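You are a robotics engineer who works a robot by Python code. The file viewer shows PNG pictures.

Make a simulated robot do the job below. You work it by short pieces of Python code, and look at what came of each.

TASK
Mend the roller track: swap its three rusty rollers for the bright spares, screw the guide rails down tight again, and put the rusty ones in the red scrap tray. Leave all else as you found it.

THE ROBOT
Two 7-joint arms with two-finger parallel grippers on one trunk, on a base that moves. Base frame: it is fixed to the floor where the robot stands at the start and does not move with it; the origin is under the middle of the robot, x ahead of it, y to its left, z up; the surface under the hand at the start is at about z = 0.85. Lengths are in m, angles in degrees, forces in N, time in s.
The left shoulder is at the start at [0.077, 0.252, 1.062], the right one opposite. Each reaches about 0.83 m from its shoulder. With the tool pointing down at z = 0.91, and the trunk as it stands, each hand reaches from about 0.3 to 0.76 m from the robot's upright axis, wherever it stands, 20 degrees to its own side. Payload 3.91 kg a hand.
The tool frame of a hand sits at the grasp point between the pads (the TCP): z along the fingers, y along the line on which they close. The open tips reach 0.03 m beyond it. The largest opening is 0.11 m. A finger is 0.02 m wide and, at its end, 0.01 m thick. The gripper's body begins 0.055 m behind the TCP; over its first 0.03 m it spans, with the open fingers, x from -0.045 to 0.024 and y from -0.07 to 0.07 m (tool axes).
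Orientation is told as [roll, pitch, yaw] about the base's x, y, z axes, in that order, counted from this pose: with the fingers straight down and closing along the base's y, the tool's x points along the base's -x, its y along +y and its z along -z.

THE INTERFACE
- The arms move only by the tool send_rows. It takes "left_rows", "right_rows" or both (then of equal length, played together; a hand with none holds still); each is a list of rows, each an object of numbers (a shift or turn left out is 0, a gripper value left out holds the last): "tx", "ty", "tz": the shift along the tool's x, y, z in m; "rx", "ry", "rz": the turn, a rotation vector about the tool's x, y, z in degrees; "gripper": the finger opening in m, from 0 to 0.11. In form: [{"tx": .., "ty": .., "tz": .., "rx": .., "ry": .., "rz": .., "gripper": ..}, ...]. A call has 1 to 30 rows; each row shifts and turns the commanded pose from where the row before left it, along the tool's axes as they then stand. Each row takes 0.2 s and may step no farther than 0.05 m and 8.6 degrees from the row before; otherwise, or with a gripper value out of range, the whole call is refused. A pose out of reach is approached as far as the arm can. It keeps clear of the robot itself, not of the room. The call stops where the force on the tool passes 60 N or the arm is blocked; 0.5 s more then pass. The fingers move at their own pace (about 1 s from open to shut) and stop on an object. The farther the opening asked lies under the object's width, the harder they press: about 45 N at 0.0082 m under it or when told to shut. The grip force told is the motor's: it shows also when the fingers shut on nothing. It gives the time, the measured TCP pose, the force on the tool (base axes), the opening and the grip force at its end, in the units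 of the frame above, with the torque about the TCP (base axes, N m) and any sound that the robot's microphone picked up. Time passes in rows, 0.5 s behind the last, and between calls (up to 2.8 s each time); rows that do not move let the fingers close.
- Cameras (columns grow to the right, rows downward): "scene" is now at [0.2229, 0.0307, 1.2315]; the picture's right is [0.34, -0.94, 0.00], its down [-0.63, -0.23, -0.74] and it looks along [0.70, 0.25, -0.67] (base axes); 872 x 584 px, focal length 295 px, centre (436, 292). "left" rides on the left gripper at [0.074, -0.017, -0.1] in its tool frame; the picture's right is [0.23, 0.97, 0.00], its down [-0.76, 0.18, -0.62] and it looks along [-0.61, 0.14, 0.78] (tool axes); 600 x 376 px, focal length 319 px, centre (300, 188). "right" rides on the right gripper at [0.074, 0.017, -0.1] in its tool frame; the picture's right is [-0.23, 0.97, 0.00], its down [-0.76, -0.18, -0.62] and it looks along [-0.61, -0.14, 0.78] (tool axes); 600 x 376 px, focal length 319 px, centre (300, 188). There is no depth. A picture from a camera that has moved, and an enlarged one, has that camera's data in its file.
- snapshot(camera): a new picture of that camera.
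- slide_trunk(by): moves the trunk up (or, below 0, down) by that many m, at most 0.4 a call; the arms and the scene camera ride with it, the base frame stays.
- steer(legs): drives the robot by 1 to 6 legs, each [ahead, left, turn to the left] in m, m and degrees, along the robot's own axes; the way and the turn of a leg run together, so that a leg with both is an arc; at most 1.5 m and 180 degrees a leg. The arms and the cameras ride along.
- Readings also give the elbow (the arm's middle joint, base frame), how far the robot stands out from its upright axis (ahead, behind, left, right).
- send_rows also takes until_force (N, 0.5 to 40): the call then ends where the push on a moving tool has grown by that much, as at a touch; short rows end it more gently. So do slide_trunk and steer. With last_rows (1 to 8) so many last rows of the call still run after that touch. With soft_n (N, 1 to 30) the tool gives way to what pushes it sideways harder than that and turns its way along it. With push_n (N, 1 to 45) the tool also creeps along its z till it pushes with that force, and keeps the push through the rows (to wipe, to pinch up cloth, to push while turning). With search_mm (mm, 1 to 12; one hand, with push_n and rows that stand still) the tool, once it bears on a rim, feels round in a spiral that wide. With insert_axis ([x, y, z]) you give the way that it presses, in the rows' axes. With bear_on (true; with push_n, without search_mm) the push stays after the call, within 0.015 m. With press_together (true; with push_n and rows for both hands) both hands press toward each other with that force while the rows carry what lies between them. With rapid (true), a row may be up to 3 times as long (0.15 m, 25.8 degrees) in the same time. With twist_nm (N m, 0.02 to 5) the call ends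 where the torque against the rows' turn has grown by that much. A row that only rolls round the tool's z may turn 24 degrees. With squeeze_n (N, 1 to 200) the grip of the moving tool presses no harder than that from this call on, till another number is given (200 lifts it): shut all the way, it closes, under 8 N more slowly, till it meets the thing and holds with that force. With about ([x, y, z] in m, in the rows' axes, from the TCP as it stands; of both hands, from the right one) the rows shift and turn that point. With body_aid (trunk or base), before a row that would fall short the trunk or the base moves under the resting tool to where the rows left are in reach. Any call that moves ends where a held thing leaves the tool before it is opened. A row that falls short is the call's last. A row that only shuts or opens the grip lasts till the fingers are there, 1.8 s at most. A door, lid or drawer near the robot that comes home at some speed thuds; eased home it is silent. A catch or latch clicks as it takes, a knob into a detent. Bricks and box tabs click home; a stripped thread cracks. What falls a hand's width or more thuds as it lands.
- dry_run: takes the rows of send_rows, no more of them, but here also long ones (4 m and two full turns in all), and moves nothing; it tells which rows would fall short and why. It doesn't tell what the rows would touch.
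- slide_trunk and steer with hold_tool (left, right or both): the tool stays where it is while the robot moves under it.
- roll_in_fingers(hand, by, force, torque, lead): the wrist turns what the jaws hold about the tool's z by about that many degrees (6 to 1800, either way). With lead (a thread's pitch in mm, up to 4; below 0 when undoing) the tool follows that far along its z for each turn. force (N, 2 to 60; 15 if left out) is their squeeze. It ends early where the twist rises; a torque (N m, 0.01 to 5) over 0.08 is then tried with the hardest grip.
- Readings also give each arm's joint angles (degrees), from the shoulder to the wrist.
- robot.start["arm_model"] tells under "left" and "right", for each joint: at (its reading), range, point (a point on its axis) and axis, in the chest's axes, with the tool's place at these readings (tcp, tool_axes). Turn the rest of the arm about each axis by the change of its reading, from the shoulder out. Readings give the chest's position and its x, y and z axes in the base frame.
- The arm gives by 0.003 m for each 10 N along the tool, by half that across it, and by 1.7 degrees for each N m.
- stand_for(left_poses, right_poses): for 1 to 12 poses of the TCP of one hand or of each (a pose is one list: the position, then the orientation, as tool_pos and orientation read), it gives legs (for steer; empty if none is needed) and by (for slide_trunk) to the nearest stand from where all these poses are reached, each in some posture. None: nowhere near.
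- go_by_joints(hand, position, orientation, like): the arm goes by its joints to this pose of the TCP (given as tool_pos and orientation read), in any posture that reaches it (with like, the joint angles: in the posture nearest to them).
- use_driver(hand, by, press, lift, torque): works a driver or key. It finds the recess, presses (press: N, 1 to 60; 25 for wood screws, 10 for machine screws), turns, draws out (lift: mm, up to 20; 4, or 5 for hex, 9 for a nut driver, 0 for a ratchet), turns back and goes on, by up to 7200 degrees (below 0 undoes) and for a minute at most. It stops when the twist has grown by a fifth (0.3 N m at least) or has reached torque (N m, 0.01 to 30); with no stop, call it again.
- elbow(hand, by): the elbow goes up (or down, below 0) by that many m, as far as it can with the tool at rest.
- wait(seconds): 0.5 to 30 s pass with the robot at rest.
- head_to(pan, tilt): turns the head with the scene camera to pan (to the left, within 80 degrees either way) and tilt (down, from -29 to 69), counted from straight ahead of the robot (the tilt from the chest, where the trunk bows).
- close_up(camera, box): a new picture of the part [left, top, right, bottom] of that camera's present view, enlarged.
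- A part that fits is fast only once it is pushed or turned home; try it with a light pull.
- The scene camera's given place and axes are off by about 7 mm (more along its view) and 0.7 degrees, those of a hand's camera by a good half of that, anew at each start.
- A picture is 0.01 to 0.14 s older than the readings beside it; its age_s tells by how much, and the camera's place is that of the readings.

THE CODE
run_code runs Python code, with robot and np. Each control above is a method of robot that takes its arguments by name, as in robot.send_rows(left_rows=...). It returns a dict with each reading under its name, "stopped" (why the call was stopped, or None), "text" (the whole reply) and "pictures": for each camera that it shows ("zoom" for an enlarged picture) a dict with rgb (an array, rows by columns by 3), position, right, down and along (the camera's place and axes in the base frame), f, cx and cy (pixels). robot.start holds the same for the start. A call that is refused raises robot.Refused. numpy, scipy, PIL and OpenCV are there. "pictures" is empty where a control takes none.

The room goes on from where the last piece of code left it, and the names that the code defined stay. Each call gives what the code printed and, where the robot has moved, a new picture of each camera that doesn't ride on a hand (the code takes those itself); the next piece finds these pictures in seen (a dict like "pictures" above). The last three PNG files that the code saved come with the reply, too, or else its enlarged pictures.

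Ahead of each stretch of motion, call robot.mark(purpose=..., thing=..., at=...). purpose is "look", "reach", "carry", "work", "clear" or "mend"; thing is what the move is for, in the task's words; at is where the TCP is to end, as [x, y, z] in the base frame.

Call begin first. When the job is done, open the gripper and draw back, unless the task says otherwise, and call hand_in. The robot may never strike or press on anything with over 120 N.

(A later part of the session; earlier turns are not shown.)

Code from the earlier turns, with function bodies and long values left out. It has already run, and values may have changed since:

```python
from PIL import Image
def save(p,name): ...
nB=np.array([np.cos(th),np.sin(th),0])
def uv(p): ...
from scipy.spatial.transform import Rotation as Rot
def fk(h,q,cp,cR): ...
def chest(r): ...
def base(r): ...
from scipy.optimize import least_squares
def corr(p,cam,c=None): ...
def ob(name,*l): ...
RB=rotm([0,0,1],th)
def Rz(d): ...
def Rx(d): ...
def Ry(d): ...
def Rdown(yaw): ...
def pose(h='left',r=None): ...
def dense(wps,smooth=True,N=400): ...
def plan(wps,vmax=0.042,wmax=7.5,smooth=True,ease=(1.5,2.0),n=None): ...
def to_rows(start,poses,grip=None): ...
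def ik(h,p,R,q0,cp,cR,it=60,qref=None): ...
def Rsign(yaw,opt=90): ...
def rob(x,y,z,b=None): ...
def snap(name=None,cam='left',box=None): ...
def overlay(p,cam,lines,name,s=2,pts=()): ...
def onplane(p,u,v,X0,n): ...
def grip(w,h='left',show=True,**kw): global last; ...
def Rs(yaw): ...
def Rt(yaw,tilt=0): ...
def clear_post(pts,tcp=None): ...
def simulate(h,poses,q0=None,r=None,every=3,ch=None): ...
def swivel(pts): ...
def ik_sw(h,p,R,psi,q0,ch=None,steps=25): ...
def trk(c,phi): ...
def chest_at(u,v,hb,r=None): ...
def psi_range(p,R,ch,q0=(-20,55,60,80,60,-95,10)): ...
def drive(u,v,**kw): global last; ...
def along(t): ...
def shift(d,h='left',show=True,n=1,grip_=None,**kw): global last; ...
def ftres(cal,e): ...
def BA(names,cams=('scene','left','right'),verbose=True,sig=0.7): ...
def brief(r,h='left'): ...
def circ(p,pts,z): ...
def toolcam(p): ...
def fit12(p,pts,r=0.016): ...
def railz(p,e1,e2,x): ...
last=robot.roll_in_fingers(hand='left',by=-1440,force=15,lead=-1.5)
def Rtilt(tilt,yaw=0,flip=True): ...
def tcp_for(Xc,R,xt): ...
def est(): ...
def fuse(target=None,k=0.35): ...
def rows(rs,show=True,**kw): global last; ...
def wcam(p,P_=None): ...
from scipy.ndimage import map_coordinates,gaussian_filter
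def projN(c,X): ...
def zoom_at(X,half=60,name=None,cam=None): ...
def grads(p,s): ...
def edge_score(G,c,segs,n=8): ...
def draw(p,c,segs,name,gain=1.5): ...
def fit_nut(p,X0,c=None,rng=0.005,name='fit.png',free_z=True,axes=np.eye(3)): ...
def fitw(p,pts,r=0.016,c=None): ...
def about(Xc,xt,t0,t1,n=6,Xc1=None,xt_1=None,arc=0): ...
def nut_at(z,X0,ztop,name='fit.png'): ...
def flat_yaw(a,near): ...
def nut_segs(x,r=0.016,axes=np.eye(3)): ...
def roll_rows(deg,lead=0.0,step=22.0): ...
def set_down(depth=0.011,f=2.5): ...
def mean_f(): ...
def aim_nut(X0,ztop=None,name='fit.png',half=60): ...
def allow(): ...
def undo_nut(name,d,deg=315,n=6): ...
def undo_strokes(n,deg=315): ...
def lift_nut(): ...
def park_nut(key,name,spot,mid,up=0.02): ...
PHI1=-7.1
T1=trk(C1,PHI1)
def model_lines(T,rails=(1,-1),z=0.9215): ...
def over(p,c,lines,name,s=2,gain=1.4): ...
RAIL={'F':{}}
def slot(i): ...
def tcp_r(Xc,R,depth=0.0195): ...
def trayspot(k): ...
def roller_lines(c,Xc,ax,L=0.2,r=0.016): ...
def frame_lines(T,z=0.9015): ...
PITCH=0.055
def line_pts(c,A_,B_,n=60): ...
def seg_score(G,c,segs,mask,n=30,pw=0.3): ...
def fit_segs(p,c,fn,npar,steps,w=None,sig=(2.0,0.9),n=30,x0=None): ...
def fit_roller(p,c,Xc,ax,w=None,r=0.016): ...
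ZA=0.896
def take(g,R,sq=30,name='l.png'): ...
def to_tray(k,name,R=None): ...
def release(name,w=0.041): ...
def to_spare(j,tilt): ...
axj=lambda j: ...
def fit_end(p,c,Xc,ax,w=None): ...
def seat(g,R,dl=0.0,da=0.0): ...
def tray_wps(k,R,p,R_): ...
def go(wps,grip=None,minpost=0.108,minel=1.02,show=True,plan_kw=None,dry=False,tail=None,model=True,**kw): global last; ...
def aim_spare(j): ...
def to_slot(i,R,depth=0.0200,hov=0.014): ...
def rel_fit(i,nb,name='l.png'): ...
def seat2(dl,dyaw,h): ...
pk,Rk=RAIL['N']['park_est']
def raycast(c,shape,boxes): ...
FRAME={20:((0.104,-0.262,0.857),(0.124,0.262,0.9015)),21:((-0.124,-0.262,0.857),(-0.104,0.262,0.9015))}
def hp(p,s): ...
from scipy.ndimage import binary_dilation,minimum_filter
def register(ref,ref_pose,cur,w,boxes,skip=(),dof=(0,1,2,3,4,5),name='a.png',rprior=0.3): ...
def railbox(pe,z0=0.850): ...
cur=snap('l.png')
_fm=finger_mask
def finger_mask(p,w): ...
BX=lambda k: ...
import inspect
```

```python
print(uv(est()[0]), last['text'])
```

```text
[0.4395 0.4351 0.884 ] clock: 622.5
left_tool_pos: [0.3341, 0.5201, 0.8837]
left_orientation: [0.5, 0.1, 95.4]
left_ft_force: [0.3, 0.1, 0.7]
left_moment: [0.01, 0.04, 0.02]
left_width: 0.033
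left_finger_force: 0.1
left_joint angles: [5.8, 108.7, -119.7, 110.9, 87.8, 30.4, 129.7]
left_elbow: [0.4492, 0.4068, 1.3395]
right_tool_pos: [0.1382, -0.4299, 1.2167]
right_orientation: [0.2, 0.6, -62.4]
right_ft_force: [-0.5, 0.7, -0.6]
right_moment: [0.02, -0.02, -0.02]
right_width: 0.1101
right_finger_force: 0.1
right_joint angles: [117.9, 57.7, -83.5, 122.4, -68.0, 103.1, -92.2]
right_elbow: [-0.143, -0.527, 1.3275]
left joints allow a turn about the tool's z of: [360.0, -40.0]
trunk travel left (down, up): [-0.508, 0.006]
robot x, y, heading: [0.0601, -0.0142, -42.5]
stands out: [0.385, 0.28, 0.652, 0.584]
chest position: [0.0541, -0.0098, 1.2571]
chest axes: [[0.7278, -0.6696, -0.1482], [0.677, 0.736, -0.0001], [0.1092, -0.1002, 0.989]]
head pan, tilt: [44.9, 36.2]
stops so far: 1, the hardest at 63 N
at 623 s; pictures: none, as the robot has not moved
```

```python
p,R=est()
robot.mark(purpose="reach",thing="near guide rail",at=[float(x) for x in p+R@[-0.0011,0.001,-0.0006]])
rows([dict(tx=-0.0011,ty=0.001,tz=-0.0006),{'gripper':0.0},{},{}],squeeze_n=40)
print(mean_f())
cur=snap('l.png')
x=register(RAIL['N']['park_held'],RAIL['N']['park_est'],cur,last['left_width'],BX('N'),skip=[3,5,8])
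RAIL['N']['regrip_pic']=cur;RAIL['N']['regrip_est']=est()
```

```text
t=624.0 left uvz=[0.4396 0.436  0.885 ] rpyB=[ 0.5  0.  82.9] F=[ 0.3 -0.5 -0.5] M=[-0.03 -0.   -0.01] w=0.0191 g=39.0 q=[5.7, 108.7, -119.9, 110.9, 87.7, 30.8, 129.8] el=[0.527 0.299 1.34 ]
[-0.14 -0.14 -0.07]
n 14872 rms 0.339 rms0 0.405 offset mm/deg [-0.11 -0.01 -0.22  0.    0.01 -0.02]
at 624 s; pictures: scene, l.png, a.png
```

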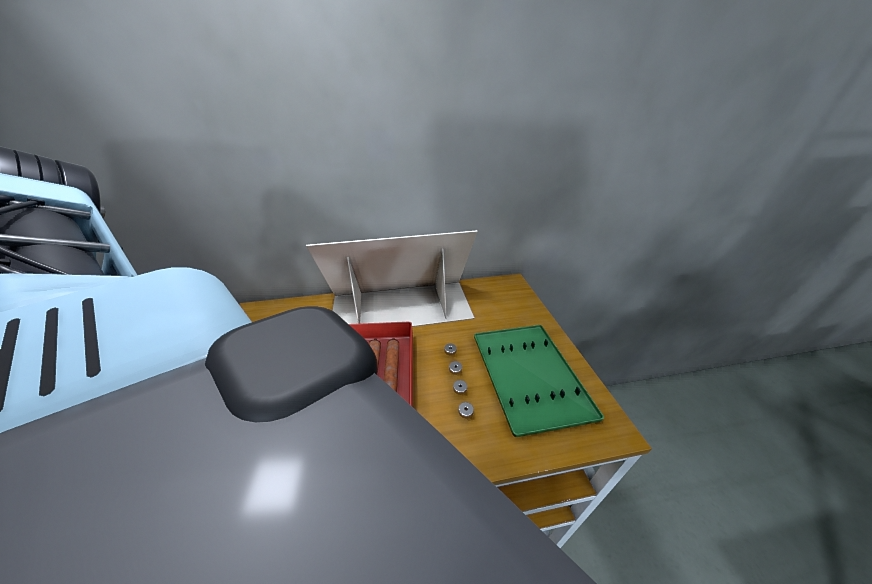

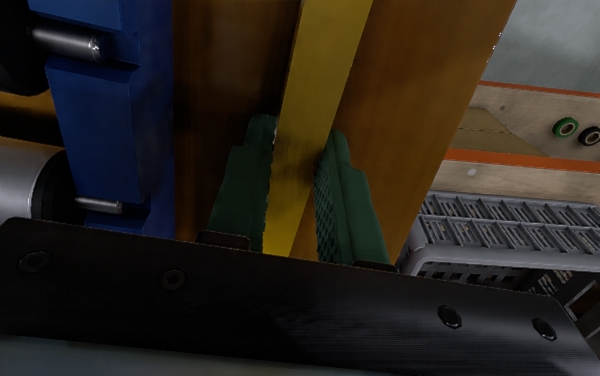

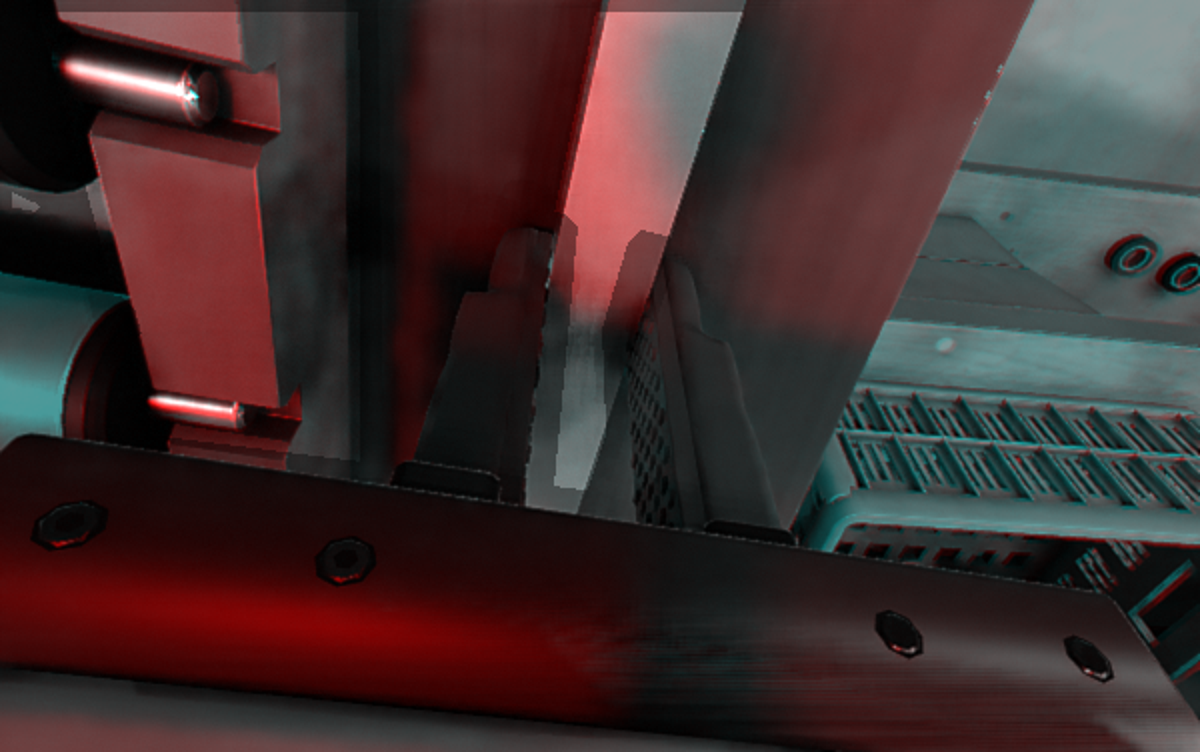

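```python
p,R=est();ph,Rh=RAIL['N']['hover_est']
robot.mark(purpose="carry",thing="near guide rail",at=[float(x) for x in RAIL['N']['seat_est'][0]])
go([(p+[0,0,0.05],R),(p+0.25*(ph-p)*[1,1,0]+[0,0,0.098],Rh),(ph,Rh)],plan_kw=dict(vmax=0.02),tail=[{},{}])
print(mean_f())
cur=snap('l.png')
save(RAIL['N']['hover_pic'],'ref.png')
def held_box(pe):
    a=(RB@Rz(PHI1)).T@(pe[0]-T1(0,0));z0=pe[0][2]-0.0335
    return ((a[0]-0.012,-0.25,z0),(a[0]+0.012,0.28,z0+0.021))
x=register(RAIL['N']['hover_pic'],RAIL['N']['hover_est'],cur,last['left_width'],{**FRAME,30:held_box(RAIL['N']['hover_est'])},skip=[3,5,8,30])
```

```text
t=626.3 left uvz=[0.4962 0.4189 0.9817] rpyB=[-0.2  0.2 82.8] F=[-0.  -0.2 -2.5] M=[-0.06 -0.01  0.  ] w=0.0191 g=39.2 q=[-8.8, 125.2, -107.3, 114.8, 66.3, 34.3, 154.4] el=[0.528 0.24  1.42 ]
[ 0.54  0.13 -2.37]
n 8919 rms 0.142 rms0 0.254 offset mm/deg [-0.35  0.81  0.36  0.14  0.11  0.06]
at 626 s; pictures: scene, l.png, ref.png, a.png
```

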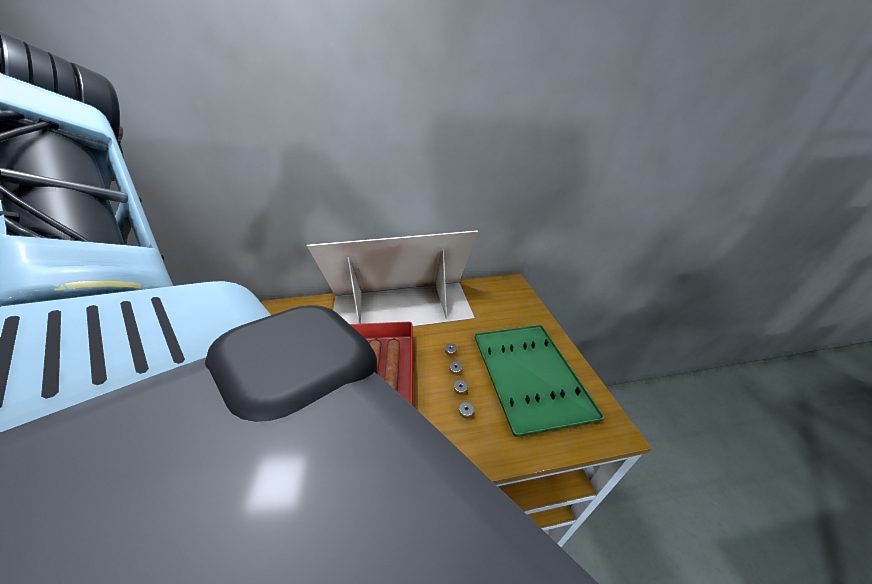

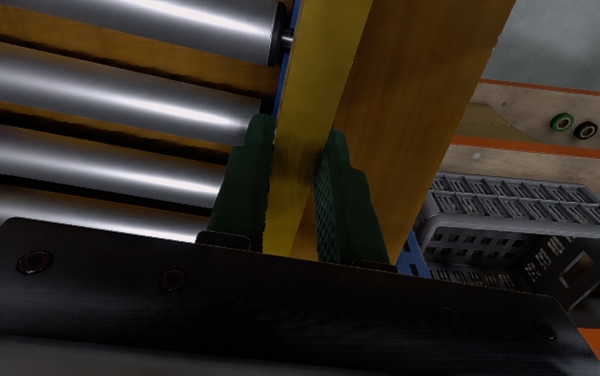

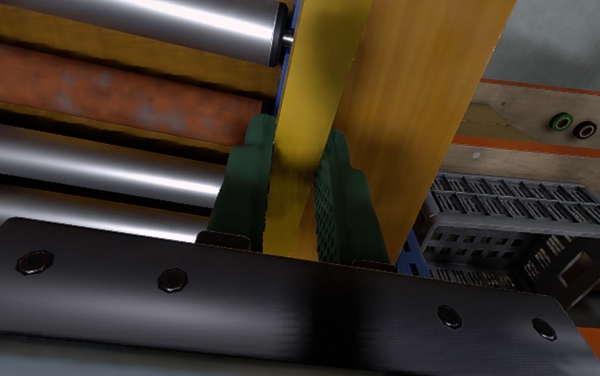

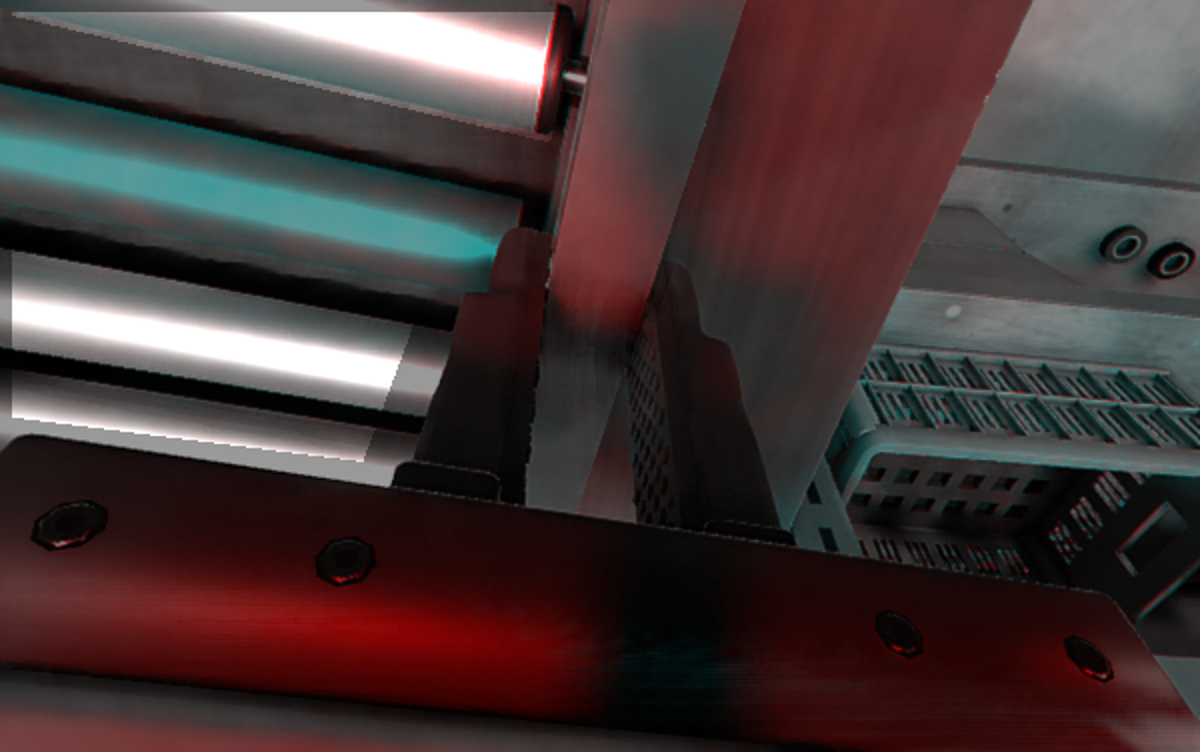

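```python
p,R=est()
d=R@np.array([0.00025,-0.0007,0])
go([(p+d-[0,0,0.008],R),(p+d-[0,0,0.030],R)],until_force=4,plan_kw=dict(vmax=0.004,ease=(0,0),smooth=False))
print(mean_f(),last['stopped'])
cur=snap('l.png')
```

```text
t=628.4 left uvz=[0.4983 0.4188 0.9523] rpyB=[-0.2  0.2 82.9] F=[ 0.2  1.4 -3.2] M=[-0.08  0.03  0.  ] w=0.0191 g=38.9 q=[-6.5, 121.2, -106.6, 113.1, 69.7, 31.0, 151.7] el=[0.532 0.256 1.401]
[ 0.21  1.39 -3.2 ] None
at 628 s; pictures: scene, l.png
```

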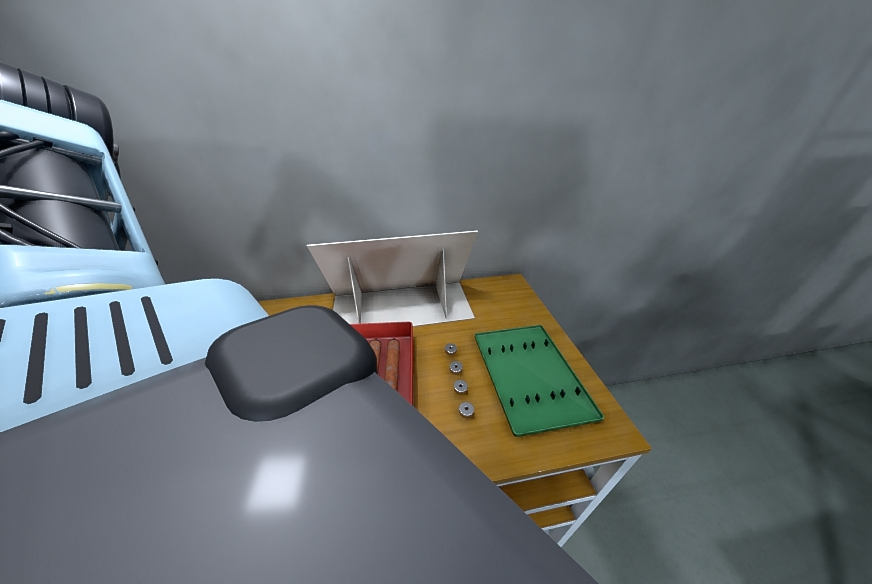

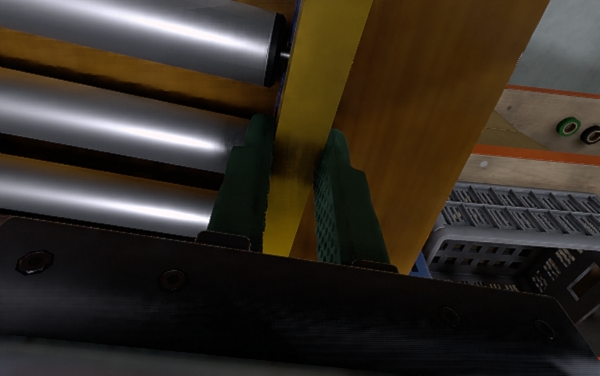

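```python
p,R=est()
go([(p-[0,0,0.021],R)],until_force=5,plan_kw=dict(vmax=0.003,ease=(0,0),smooth=False))
print(mean_f(),last['stopped'])
cur=snap('l.png')
x=register(RAIL['N']['seat_pic'],RAIL['N']['seat_est'],cur,last['left_width'],{**FRAME,30:held_box(RAIL['N']['seat_est'])},skip=[3,5,8,30])
```

```text
t=630.7 left uvz=[0.4994 0.4203 0.936 ] rpyB=[-0.2  0.1 82.9] F=[-0.7  0.8 -2. ] M=[0.13 0.   0.02] w=0.0191 g=39.0 q=[-5.4, 118.8, -106.1, 111.7, 71.5, 29.3, 150.5] el=[0.532 0.262 1.39 ]
    ["stopped in row 8 (left hand): the force on the tool changed by as much as was asked; the commanded pose now lies on the row's line, as far along as the tool got"]
[-0.75  0.78 -2.  ] stopped in row 8 (left hand): the force on the tool changed by as much as was asked; the commanded pose now lies on the row's line, as far along as the tool got
n 5374 rms 0.202 rms0 0.518 offset mm/deg [ 0.12 -0.66 -2.5   0.11  0.7  -0.05]
at 631 s; pictures: scene, l.png, a.png
```

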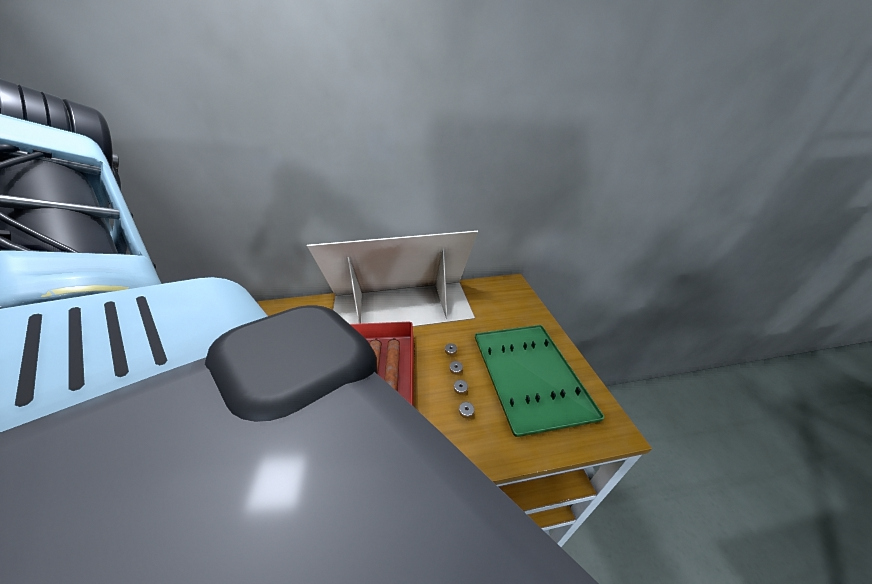

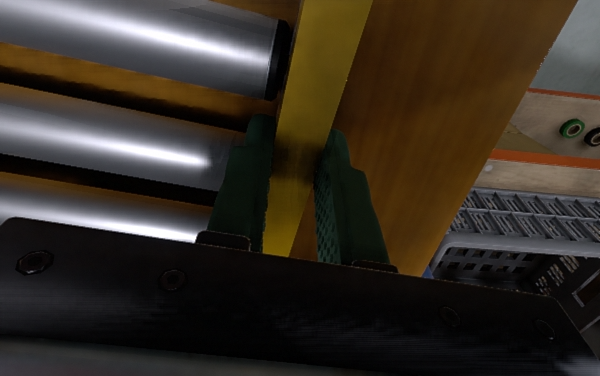

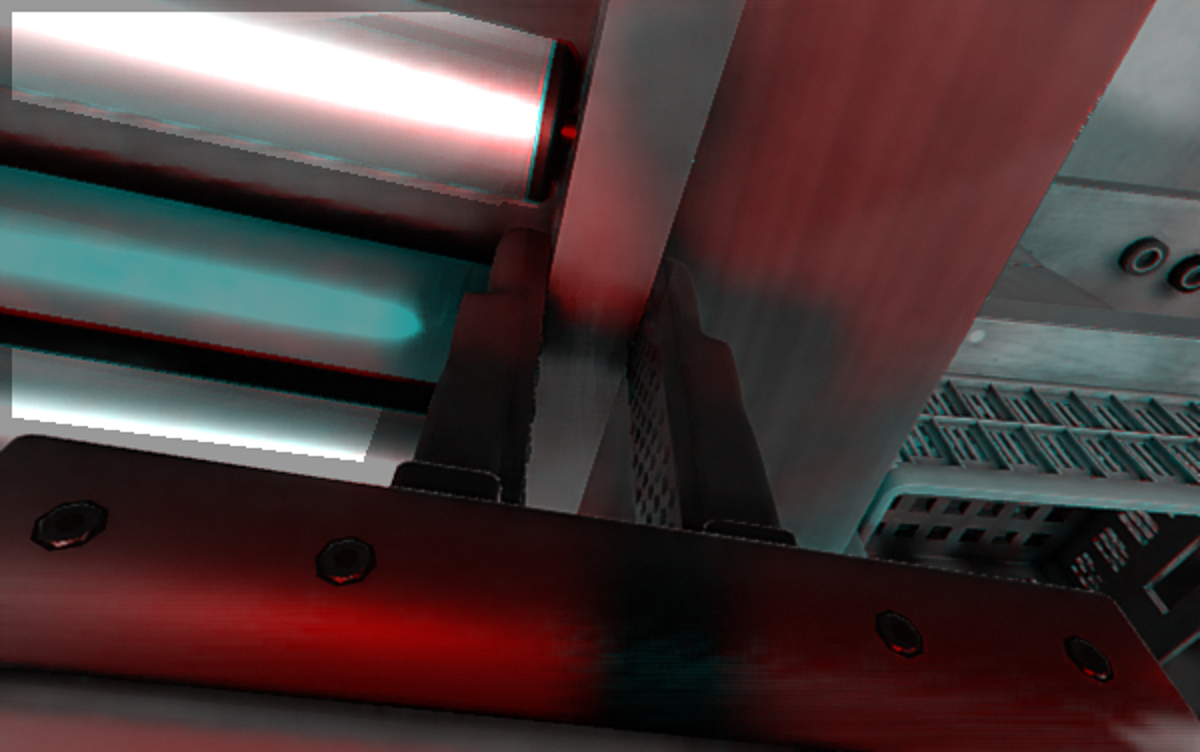

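```python
p,R=est()
robot.mark(purpose="clear",thing="near guide rail",at=[float(x) for x in p+[0,0,0.045]])
rows([{'gripper':0.033},{}])
cur=snap('l.png');save(RAIL['N']['open_pic'],'ref.png')
RB_={**FRAME,30:railbox(RAIL['N']['seat_est'],0.9015)}
x=register(RAIL['N']['open_pic'],RAIL['N']['open_est'],cur,last['left_width'],RB_,skip=[3,5,8],rprior=0.1)
```

```text
t=631.5 left uvz=[0.4995 0.4202 0.9361] rpyB=[-0.2  0.1 82.9] F=[-0.5 -0.9  1.2] M=[-0.01  0.    0.01] w=0.0332 g=0.0 q=[-5.4, 118.8, -106.1, 111.7, 71.5, 29.3, 150.5] el=[0.532 0.262 1.39 ]
n 9578 rms 1.399 rms0 0.603 offset mm/deg [  3.62  -0.16 -23.01  -0.     7.6   -0.2 ]
at 632 s; pictures: scene, l.png, ref.png, a.png
```

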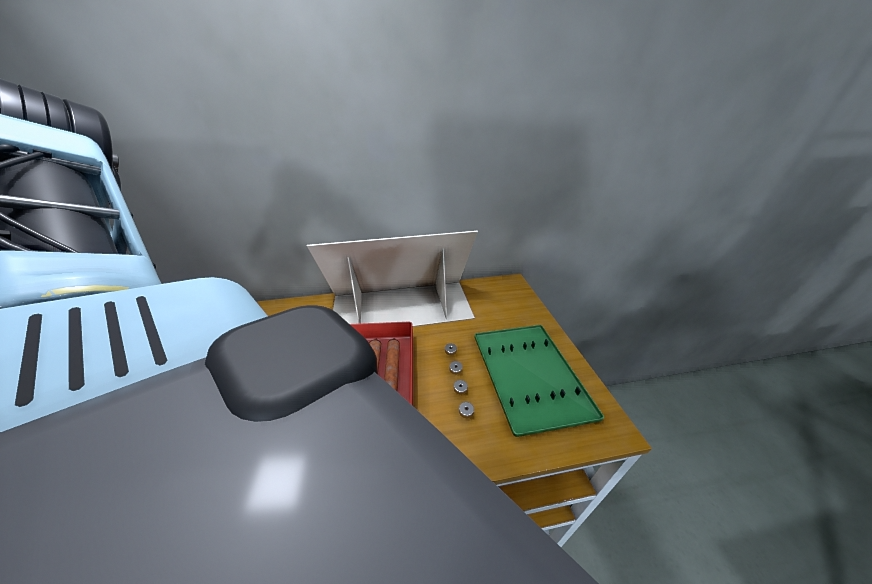

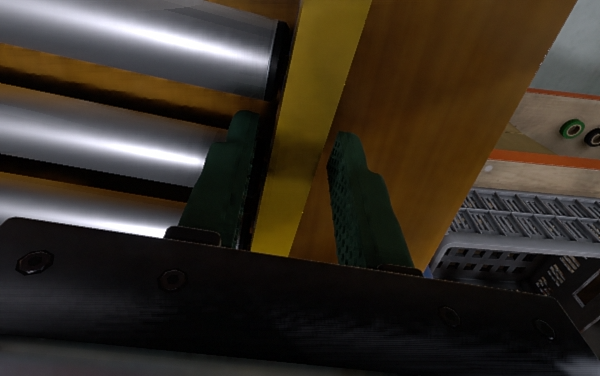

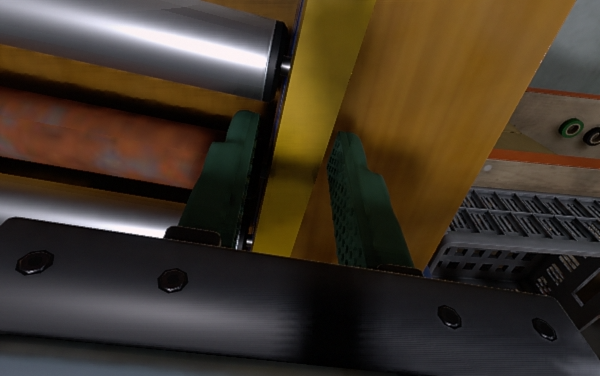

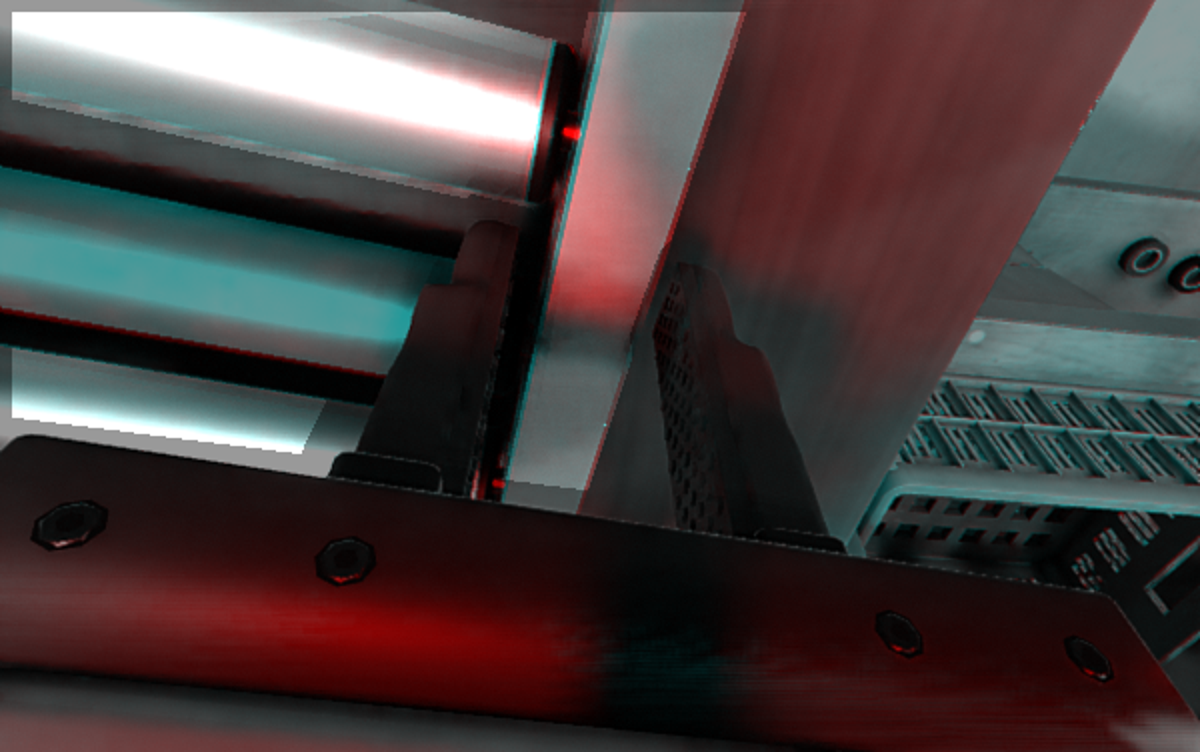

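```python
p,R=est();pf,Rf=RAIL['F']['park_est']
robot.mark(purpose="reach",thing="far guide rail",at=[float(x) for x in pf])
d=(pf-p)*[1,1,0]
go([(p+[0,0,0.03],R),(p+0.12*d+[0,0,0.048],Rf),(p+0.85*d+[0,0,0.04],Rf),(pf+[0,0,0.06],Rf),(pf+[0,0,0.028],Rf)],plan_kw=dict(vmax=0.03),dry=True)
cur=snap('l.png')
go([(pf,Rf)],until_force=5,plan_kw=dict(vmax=0.006,ease=(0,0)))
cur=snap('l2.png')
x=register(RAIL['F']['park_held'],RAIL['F']['park_est'],cur,0.033,BX('F'),skip=[3,5,8])
```

```text
Traceback (most recent call last):
  File "code137", line 4, in <module>
    go([(p+[0,0,0.03],R),(p+0.12*d+[0,0,0.048],Rf),(p+0.85*d+[0,0,0.04],Rf),(pf+[0,0,0.06],Rf),(pf+[0,0,0.028],Rf)],plan_kw=dict(vmax=0.03),dry=True)
    ~~^^^^^^^^^^^^^^^^^^^^^^^^^^^^^^^^^^^^^^^^^^^^^^^^^^^^^^^^^^^^^^^^^^^^^^^^^^^^^^^^^^^^^^^^^^^^^^^^^^^^^^^^^^^^^^^^^^^^^^^^^^^^^^^^^^^^^^^^^^^^^^^
  File "code118", line 13, in go
    d=robot.dry_run(left_rows=rs[:30])['text'];assert 'every row is in reach' in d,d
                                                      ^^^^^^^^^^^^^^^^^^^^^^^^^^^^
AssertionError: left hand would fall short: row 7, 8, 9, 10, 11, 12 (row 7: joint 1, 7 at its end (1 is at the shoulder); short by 0.024 m and 0.0 degrees; another posture of the arm reaches the last pose; with body_aid the robot looks for a place from which the rows are in reach)
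at 632 s; pictures: scene
```

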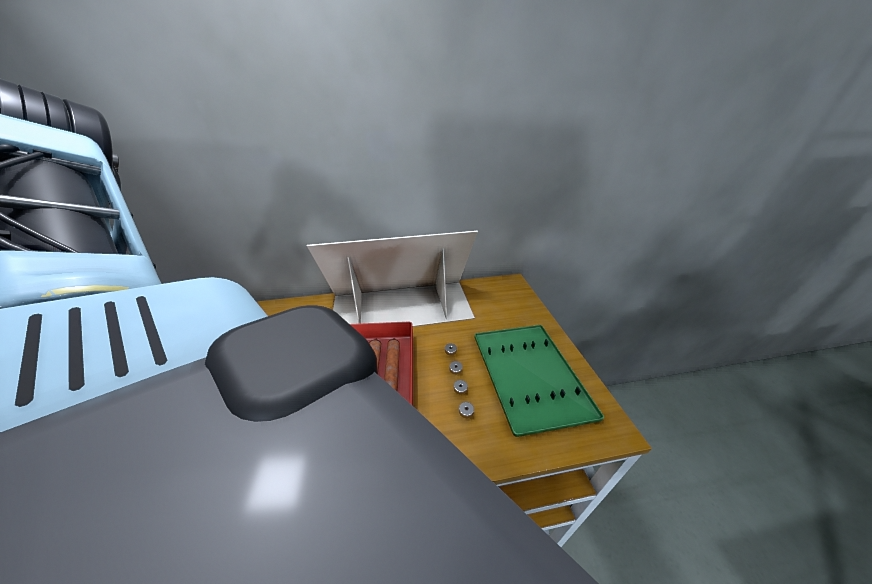

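```python
AM=robot.start['arm_model']['left']
print([j['range'] for j in AM['joints']] if 'joints' in AM else AM)
p,R=est();d=(pf-p)*[1,1,0]
wps=[(p+[0,0,0.03],R),(p+0.12*d+[0,0,0.048],Rf),(p+0.85*d+[0,0,0.04],Rf),(pf+[0,0,0.06],Rf),(pf+[0,0,0.028],Rf),(pf,Rf)]
poses=plan([est()]+wps,vmax=0.03)
simulate('left',poses,every=1)
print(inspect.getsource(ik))
```

```text
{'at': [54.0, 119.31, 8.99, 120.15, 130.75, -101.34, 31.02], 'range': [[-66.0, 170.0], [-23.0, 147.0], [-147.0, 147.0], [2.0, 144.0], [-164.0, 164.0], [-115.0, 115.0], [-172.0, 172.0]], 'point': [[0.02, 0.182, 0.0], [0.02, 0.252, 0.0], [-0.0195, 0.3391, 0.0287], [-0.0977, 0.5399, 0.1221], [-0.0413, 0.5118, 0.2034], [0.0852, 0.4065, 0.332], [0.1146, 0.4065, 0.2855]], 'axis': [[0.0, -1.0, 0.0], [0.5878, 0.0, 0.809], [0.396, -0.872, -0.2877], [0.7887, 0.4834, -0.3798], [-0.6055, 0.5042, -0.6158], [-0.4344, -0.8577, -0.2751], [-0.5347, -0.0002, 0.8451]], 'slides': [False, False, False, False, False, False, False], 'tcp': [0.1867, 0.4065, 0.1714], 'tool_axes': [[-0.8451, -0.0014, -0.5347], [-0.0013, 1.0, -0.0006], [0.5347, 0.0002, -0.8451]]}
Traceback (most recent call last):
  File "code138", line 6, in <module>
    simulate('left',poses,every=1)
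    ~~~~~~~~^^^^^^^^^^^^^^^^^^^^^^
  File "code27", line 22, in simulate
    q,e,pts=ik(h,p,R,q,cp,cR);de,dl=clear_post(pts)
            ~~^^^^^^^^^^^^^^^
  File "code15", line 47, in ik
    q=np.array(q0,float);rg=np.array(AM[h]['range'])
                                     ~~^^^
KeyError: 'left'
at 632 s; pictures: none, as the robot has not moved
```

```python
AM=robot.start['arm_model']
simulate('left',poses,every=1)
print(robot.dry_run(left_rows=to_rows(est(),poses)[:30])['text'])
```

```text
0 [0.499 0.42  0.949] [  -6.  120. -107.  112.   70.   31.  152.] err 0.000 elbow [0.53 0.26 1.4 ] post 0.418 0.255
1 [0.507 0.42  0.975] [  -9.  124. -106.  113.   66.   34.  156.] err 0.000 elbow [0.53 0.24 1.41] post 0.433 0.260
2 [0.535 0.418 0.984] [ -14.  125. -102.  110.   62.   36.  164.] err 0.000 elbow [0.54 0.22 1.41] post 0.449 0.278
3 [0.564 0.415 0.984] [-18. 125. -97. 106.  60.  38. 170.] err 0.000 elbow [0.55 0.21 1.41] post 0.463 0.298
4 [0.594 0.413 0.983] [-33. 125. -89. 101.  65.  46. 172.] err 0.000 elbow [0.57 0.18 1.38] post 0.499 0.320
5 [0.623 0.411 0.983] [-63. 126. -79.  96.  81.  63. 172.] err 0.000 elbow [0.6  0.13 1.31] post 0.556 0.343
6 [0.653 0.409 0.982] [-66. 126. -77.  90.  81.  65. 172.] err 0.019 elbow [0.6  0.13 1.3 ] post 0.559 0.366
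7 [0.682 0.406 0.981] [-66. 126. -76.  84.  79.  66. 172.] err 0.039 elbow [0.6  0.13 1.3 ] post 0.556 0.391
8 [0.712 0.404 0.979] [-66. 125. -75.  78.  77.  66. 172.] err 0.059 elbow [0.6  0.14 1.29] post 0.551 0.416
9 [0.741 0.402 0.976] [-66. 123. -73.  71.  75.  66. 172.] err 0.080 elbow [0.6  0.15 1.29] post 0.544 0.441
10 [0.769 0.4   0.967] [-66. 121. -69.  64.  73.  64. 172.] err 0.102 elbow [0.6  0.16 1.29] post 0.534 0.465
11 [0.788 0.398 0.946] [-66. 119. -63.  58.  69.  61. 172.] err 0.121 elbow [0.6  0.17 1.28] post 0.522 0.480
12 [0.789 0.398 0.917] [-66. 117. -57.  57.  66.  56. 172.] err 0.129 elbow [0.59 0.18 1.27] post 0.514 0.482
13 [0.789 0.398 0.894] [-66. 115. -51.  56.  63.  52. 172.] err 0.138 elbow [0.59 0.19 1.27] post 0.507 0.484
14 [0.789 0.398 0.884] [-66. 114. -48.  56.  62.  50. 172.] err 0.143 elbow [0.59 0.19 1.27] post 0.504 0.485
min post elbow 0.418 link 0.255, min elbow z 1.27, max err 0.1430
left hand would fall short: row 7, 8, 9, 10, 11, 12 (row 7: joint 1, 7 at its end (1 is at the shoulder); short by 0.022 m and 1.0 degrees; another posture of the arm reaches the last pose; with body_aid the robot looks for a place from which the rows are in reach)
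at 632 s; pictures: scene
```

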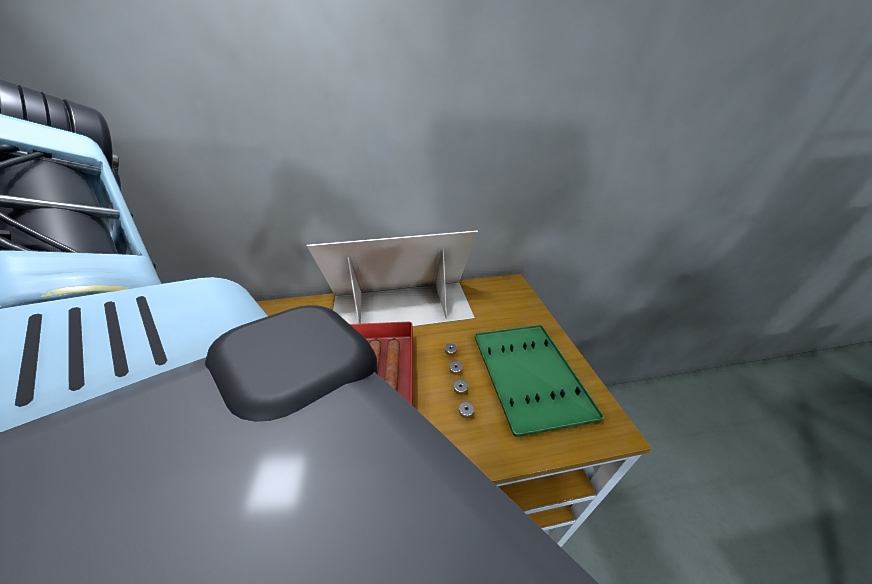

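```python
cp,cR=chest(last)
def nullscan(p,R,q0,n=40,step=4.0,sign=1,ch=None):
    cp,cR=ch or chest(last);out=[];q,e,pts=ik('left',p,R,q0,cp,cR);prev=None
    for i in range(n):
        pc,Rc,pts,axs=fk('left',q,cp,cR)
        J=np.array([np.r_[np.cross(a,pc-o),0.2*a] for o,a in zip(pts,axs)]).T
        nv=np.linalg.svd(J)[2][-1]
        if prev is None: nv=nv*np.sign(nv[0])*sign
        elif nv@prev<0: nv=-nv
        prev=nv;out.append((q.copy(),e,uv(pts[3]),clear_post(pts)))
        q2,e,pts=ik('left',p,R,q+nv*step,cp,cR)
        if np.abs(q2-q).max()<0.3: break
        q=q2
    return out
p,R=est()
print('here')
for q,e,el,c in nullscan(p+[0,0,0.045],R,last['left_joint angles'],n=30,step=6)[::2]: print(np.round(q),round(e,4),np.round(el,3),np.round(c,3))
for nm,(pp,RR) in dict(park=RAIL['F']['park_est'],hover=RAIL['F']['hover_est']).items():
    print(nm)
    for q,e,el,c in nullscan(pp,RR,[30,100,-110,70,90,20,140],n=24,step=6,sign=-1)[::-2]+nullscan(pp,RR,[30,100,-110,70,90,20,140],n=24,step=6)[::2]: print(np.round(q),round(e,4),np.round(el,3),np.round(c,3))
```

```text
here
[  -9.  125. -107.  114.   66.   34.  155.] 0.0 [0.529 0.238 1.418] [0.433 0.255]
[  -1.  126. -110.  114.   60.   30.  159.] 0.0 [0.513 0.253 1.43 ] [0.413 0.255]
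[   5.  128. -112.  114.   53.   26.  164.] 0.0 [0.497 0.267 1.439] [0.395 0.255]
[  10.  129. -114.  114.   45.   23.  170.] 0.0 [0.483 0.279 1.445] [0.379 0.255]
park
[-66. 114. -48.  56.  62.  50. 172.] 0.143 [0.592 0.188 1.268] [0.504 0.485]
[-66. 114. -48.  56.  62.  50. 172.] 0.143 [0.592 0.188 1.268] [0.504 0.485]
hover
[-66. 126. -74.  77.  77.  66. 172.] 0.0679 [0.599 0.13  1.295] [0.56  0.434]
[-66. 126. -74.  77.  77.  66. 172.] 0.0679 [0.599 0.13  1.295] [0.56  0.434]
at 632 s; pictures: none, as the robot has not moved
```

```python
rng_=np.random.default_rng(0);rg=np.array(AM['left']['range'])
def allsol(p,R,n=150,ch=None):
    cp,cR=ch or chest(last);out=[]
    for i in range(n):
        q,e,pts=ik('left',p,R,rng_.uniform(rg[:,0],rg[:,1]),cp,cR,it=100)
        if e<0.001: out.append((q,uv(pts[3]),clear_post(pts)))
    return out
S=allsol(*RAIL['F']['park_est'])
S.sort(key=lambda s:(s[0][6]>0,s[0][5]>0,s[0][0]))
for q,el,c in S[::max(1,len(S)//30)]: print(np.round(q),np.round(el,3),np.round(c,3))
```

```text
[ -65.   95.  -16.   39.   -1.   53. -126.] [0.558 0.271 1.235] [0.415 0.415]
[ -45.   75.   26.   39.  -73.   66. -106.] [0.512 0.325 1.191] [0.346 0.346]
[ -26.   66.   41.   39. -106.   78. -106.] [0.498 0.323 1.147] [0.342 0.342]
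[ -10.   60.   56.   39. -134.   87. -111.] [0.498 0.302 1.111] [0.362 0.362]
[   7.   55.   72.   39. -164.   92. -121.] [0.509 0.268 1.09 ] [0.398 0.397]
[  26.   91.  -90.   39.  -22.   54. -119.] [0.546 0.291 1.232] [0.392 0.392]
[  30.   91.  -94.   39.  -22.   54. -119.] [0.546 0.291 1.232] [0.392 0.392]
[  58.   59.  121.   39.  106.   78. -147.] [0.573 0.19  1.147] [0.495 0.466]
[  65.   91. -127.   39.  -24.   54. -118.] [0.545 0.293 1.231] [0.39 0.39]
[  87.   71.  147.   39.   53.   60. -143.] [0.581 0.217 1.212] [0.473 0.458]
[  87.   92. -147.   39.  -27.   55. -117.] [0.543 0.295 1.23 ] [0.387 0.387]
[ 145.  109. -147.   39.  -89.   72. -105.] [0.504 0.327 1.17 ] [0.341 0.341]
[ 153.   89.  140.   39.  -18.   54. -120.] [0.549 0.287 1.233] [0.397 0.397]
[ 161.  117. -132.   39. -118.   82. -108.] [0.497 0.316 1.131] [0.348 0.348]
[ 169.   89.  125.   39.  -19.   54. -119.] [0.548 0.289 1.232] [0.395 0.395]
[-60.  83.  18.  39. 132. -59.  69.] [0.529 0.312 1.217] [0.365 0.365]
[-41.  92. -28.  39. 164. -54.  59.] [0.55  0.285 1.233] [0.399 0.399]
[-24.  65.  43.  39.  70. -79.  73.] [0.498 0.322 1.142] [0.344 0.344]
[  2.  56.  68.  39.  24. -91.  62.] [0.505 0.278 1.094] [0.387 0.387]
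[  3.  56.  68.  39.  24. -91.  62.] [0.505 0.277 1.093] [0.388 0.387]
[ 21.  54.  85.  39.  -9. -93.  50.] [0.526 0.237 1.087] [0.433 0.426]
[ 32.  54.  96.  39. -28. -91.  44.] [0.541 0.216 1.096] [0.458 0.444]
[ 40.  55. 103.  39. -42. -88.  40.] [0.552 0.203 1.107] [0.474 0.454]
[ 43.  55. 107.  39. -48. -86.  38.] [0.557 0.199 1.114] [0.48  0.457]
[ 56.  58. 119.  39. -70. -79.  34.] [0.571 0.19  1.141] [0.493 0.465]
[  74.   91. -136.   39.  155.  -54.   62.] [0.544 0.293 1.23 ] [0.389 0.389]
[  81.   68.  142.   39. -115.  -63.   34.] [0.582 0.207 1.2  ] [0.483 0.463]
[  87.   71.  147.   39. -127.  -60.   37.] [0.581 0.217 1.212] [0.473 0.458]
[  87.   71.  147.   39. -127.  -60.   37.] [0.581 0.217 1.213] [0.473 0.458]
[ 162.  117. -132.   39.   60.  -83.   72.] [0.497 0.315 1.128] [0.35 0.35]
[170.  89. 124.  39. 160. -54.  61.] [0.548 0.289 1.232] [0.395 0.395]
[ 170.  120. -124.   39.   46.  -87.   69.] [0.498 0.302 1.112] [0.362 0.362]
at 632 s; pictures: none, as the robot has not moved
```

```python
def spin_path(wps,yaw0,yaw1,n,i0,i1,tilt=(0,0)):
    "positions along wps (n rows); yaw turns from yaw0 to yaw1 between rows i0 and i1"
    st=est();P_=plan([(st[0],Rt(0))]+[(w,Rt(0)) for w in wps],n=n,vmax=0.045)
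    n=len(P_);k=np.arange(1,n+1);m=i1-i0
    w=np.minimum(1,np.minimum((np.arange(m)+0.75)/2,(m-np.arange(m)-0.25)/2));s=np.r_[np.zeros(i0),np.cumsum(w)/w.sum(),np.ones(n-i1)]
    E=Rot.from_matrix(st[1]@Rt(yaw0,tilt[0]).T).as_rotvec()
    return [(P_[i][0],Rot.from_rotvec(E*(1-s[i])).as_matrix()@Rt(yaw0+(yaw1-yaw0)*s[i],tilt[0]+(tilt[1]-tilt[0])*s[i])) for i in range(n)]
p,R=est();d=(pf-p)*[1,1,0]
W=[p+[0,0,0.03],p+0.1*d+[0,0,0.052],p+0.5*d+[0,0,0.056],p+0.92*d+[0,0,0.045],pf+[0,0,0.066]]
poses=spin_path(W,82.9,82.9-360,22,3,21)
simulate('left',poses,every=2)
rs=to_rows(est(),poses);print(len(rs),max(abs(r['rz']) for r in rs))
print(robot.dry_run(left_rows=rs)['text'])
```

```text
0 [0.499 0.42  0.943] [  -6.  120. -106.  112.   71.   30.  151.] err 0.000 elbow [0.53 0.26 1.39] post 0.416 0.255
2 [0.504 0.42  0.975] [  -9.  124. -106.  113.   66.   34.  156.] err 0.000 elbow [0.53 0.24 1.41] post 0.433 0.258
4 [0.535 0.418 0.989] [  -8.  127. -104.  110.   57.   34.  140.] err 0.000 elbow [0.53 0.23 1.43] post 0.436 0.277
6 [0.568 0.415 0.991] [  -3.  127. -101.  105.   42.   31.  112.] err 0.000 elbow [0.52 0.24 1.43] post 0.423 0.301
8 [0.602 0.412 0.992] [  3. 127. -99. 100.  26.  31.  85.] err 0.000 elbow [0.51 0.26 1.43] post 0.407 0.326
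10 [0.636 0.41  0.992] [  9. 126. -97.  94.   9.  32.  58.] err 0.000 elbow [0.5  0.28 1.43] post 0.388 0.352
12 [0.669 0.407 0.992] [ 17. 123. -95.  87.  -7.  36.  30.] err 0.000 elbow [0.5  0.3  1.41] post 0.366 0.358
14 [0.703 0.405 0.99 ] [ 26. 120. -94.  79. -22.  42.  -3.] err 0.000 elbow [0.49 0.32 1.39] post 0.346 0.346
16 [0.736 0.402 0.986] [ 36. 115. -93.  70. -34.  50. -39.] err 0.000 elbow [0.5  0.33 1.36] post 0.335 0.335
18 [0.769 0.4   0.979] [ 45. 109. -93.  59. -41.  57. -80.] err 0.000 elbow [0.51 0.33 1.32] post 0.339 0.339
20 [0.786 0.398 0.955] [  50.  103.  -98.   51.  -42.   59. -109.] err 0.000 elbow [0.52 0.32 1.29] post 0.353 0.353
21 [0.789 0.398 0.95 ] [  51.  101.  -99.   49.  -41.   59. -110.] err 0.000 elbow [0.53 0.32 1.28] post 0.357 0.357
min post elbow 0.335 link 0.255, min elbow z 1.28, max err 0.0002
22 21.818192293723634
every row is in reach
at 632 s; pictures: scene
```

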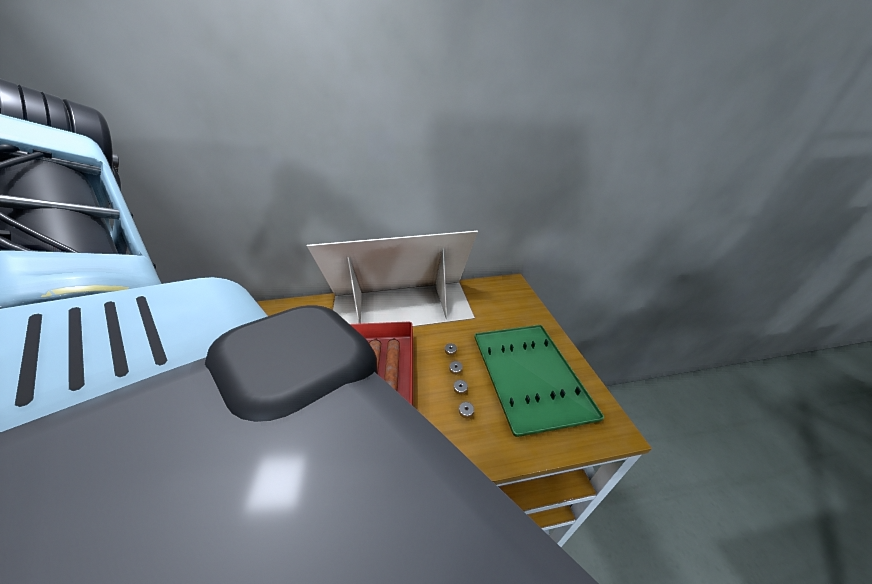

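```python
robot.mark(purpose="reach",thing="far guide rail",at=[float(x) for x in pf])
last=robot.send_rows(left_rows=rs,rapid=True);fuse(poses[-1]);brief(last)
assert not last['stopped'] and np.linalg.norm(pose()[0]-poses[-1][0])<0.004
cur=snap('l.png')
go([(pf+[0,0,0.022],Rf)],plan_kw=dict(vmax=0.02),show=False)
go([(pf,Rf)],until_force=5,plan_kw=dict(vmax=0.006,ease=(0,0)))
cur=snap('l2.png')
x=register(RAIL['F']['park_held'],RAIL['F']['park_est'],cur,0.033,BX('F'),skip=[3,5,8])
```

```text
t=636.4 left uvz=[0.7883 0.3977 0.9501] rpyB=[ 0.3  0.1 82.9] F=[ 0.2 -0.4 -0.4] M=[-0.   -0.01  0.02] w=0.0332 g=0.0 q=[48.3, 101.3, -96.9, 49.1, -39.7, 58.7, -110.0] el=[0.527 0.317 1.281]
t=638.8 left uvz=[0.7883 0.3983 0.8822] rpyB=[-0.1  0.2 82.9] F=[ 0.6  0.8 -0.9] M=[-0.   -0.02 -0.01] w=0.0332 g=0.0 q=[45.9, 91.3, -108.9, 39.7, -22.8, 53.7, -118.2] el=[0.543 0.291 1.234]
n 14818 rms 0.267 rms0 0.529 offset mm/deg [-0.69  0.87  1.33  0.15 -0.27  0.08]
at 639 s; pictures: scene, l.png, l2.png, a.png
```

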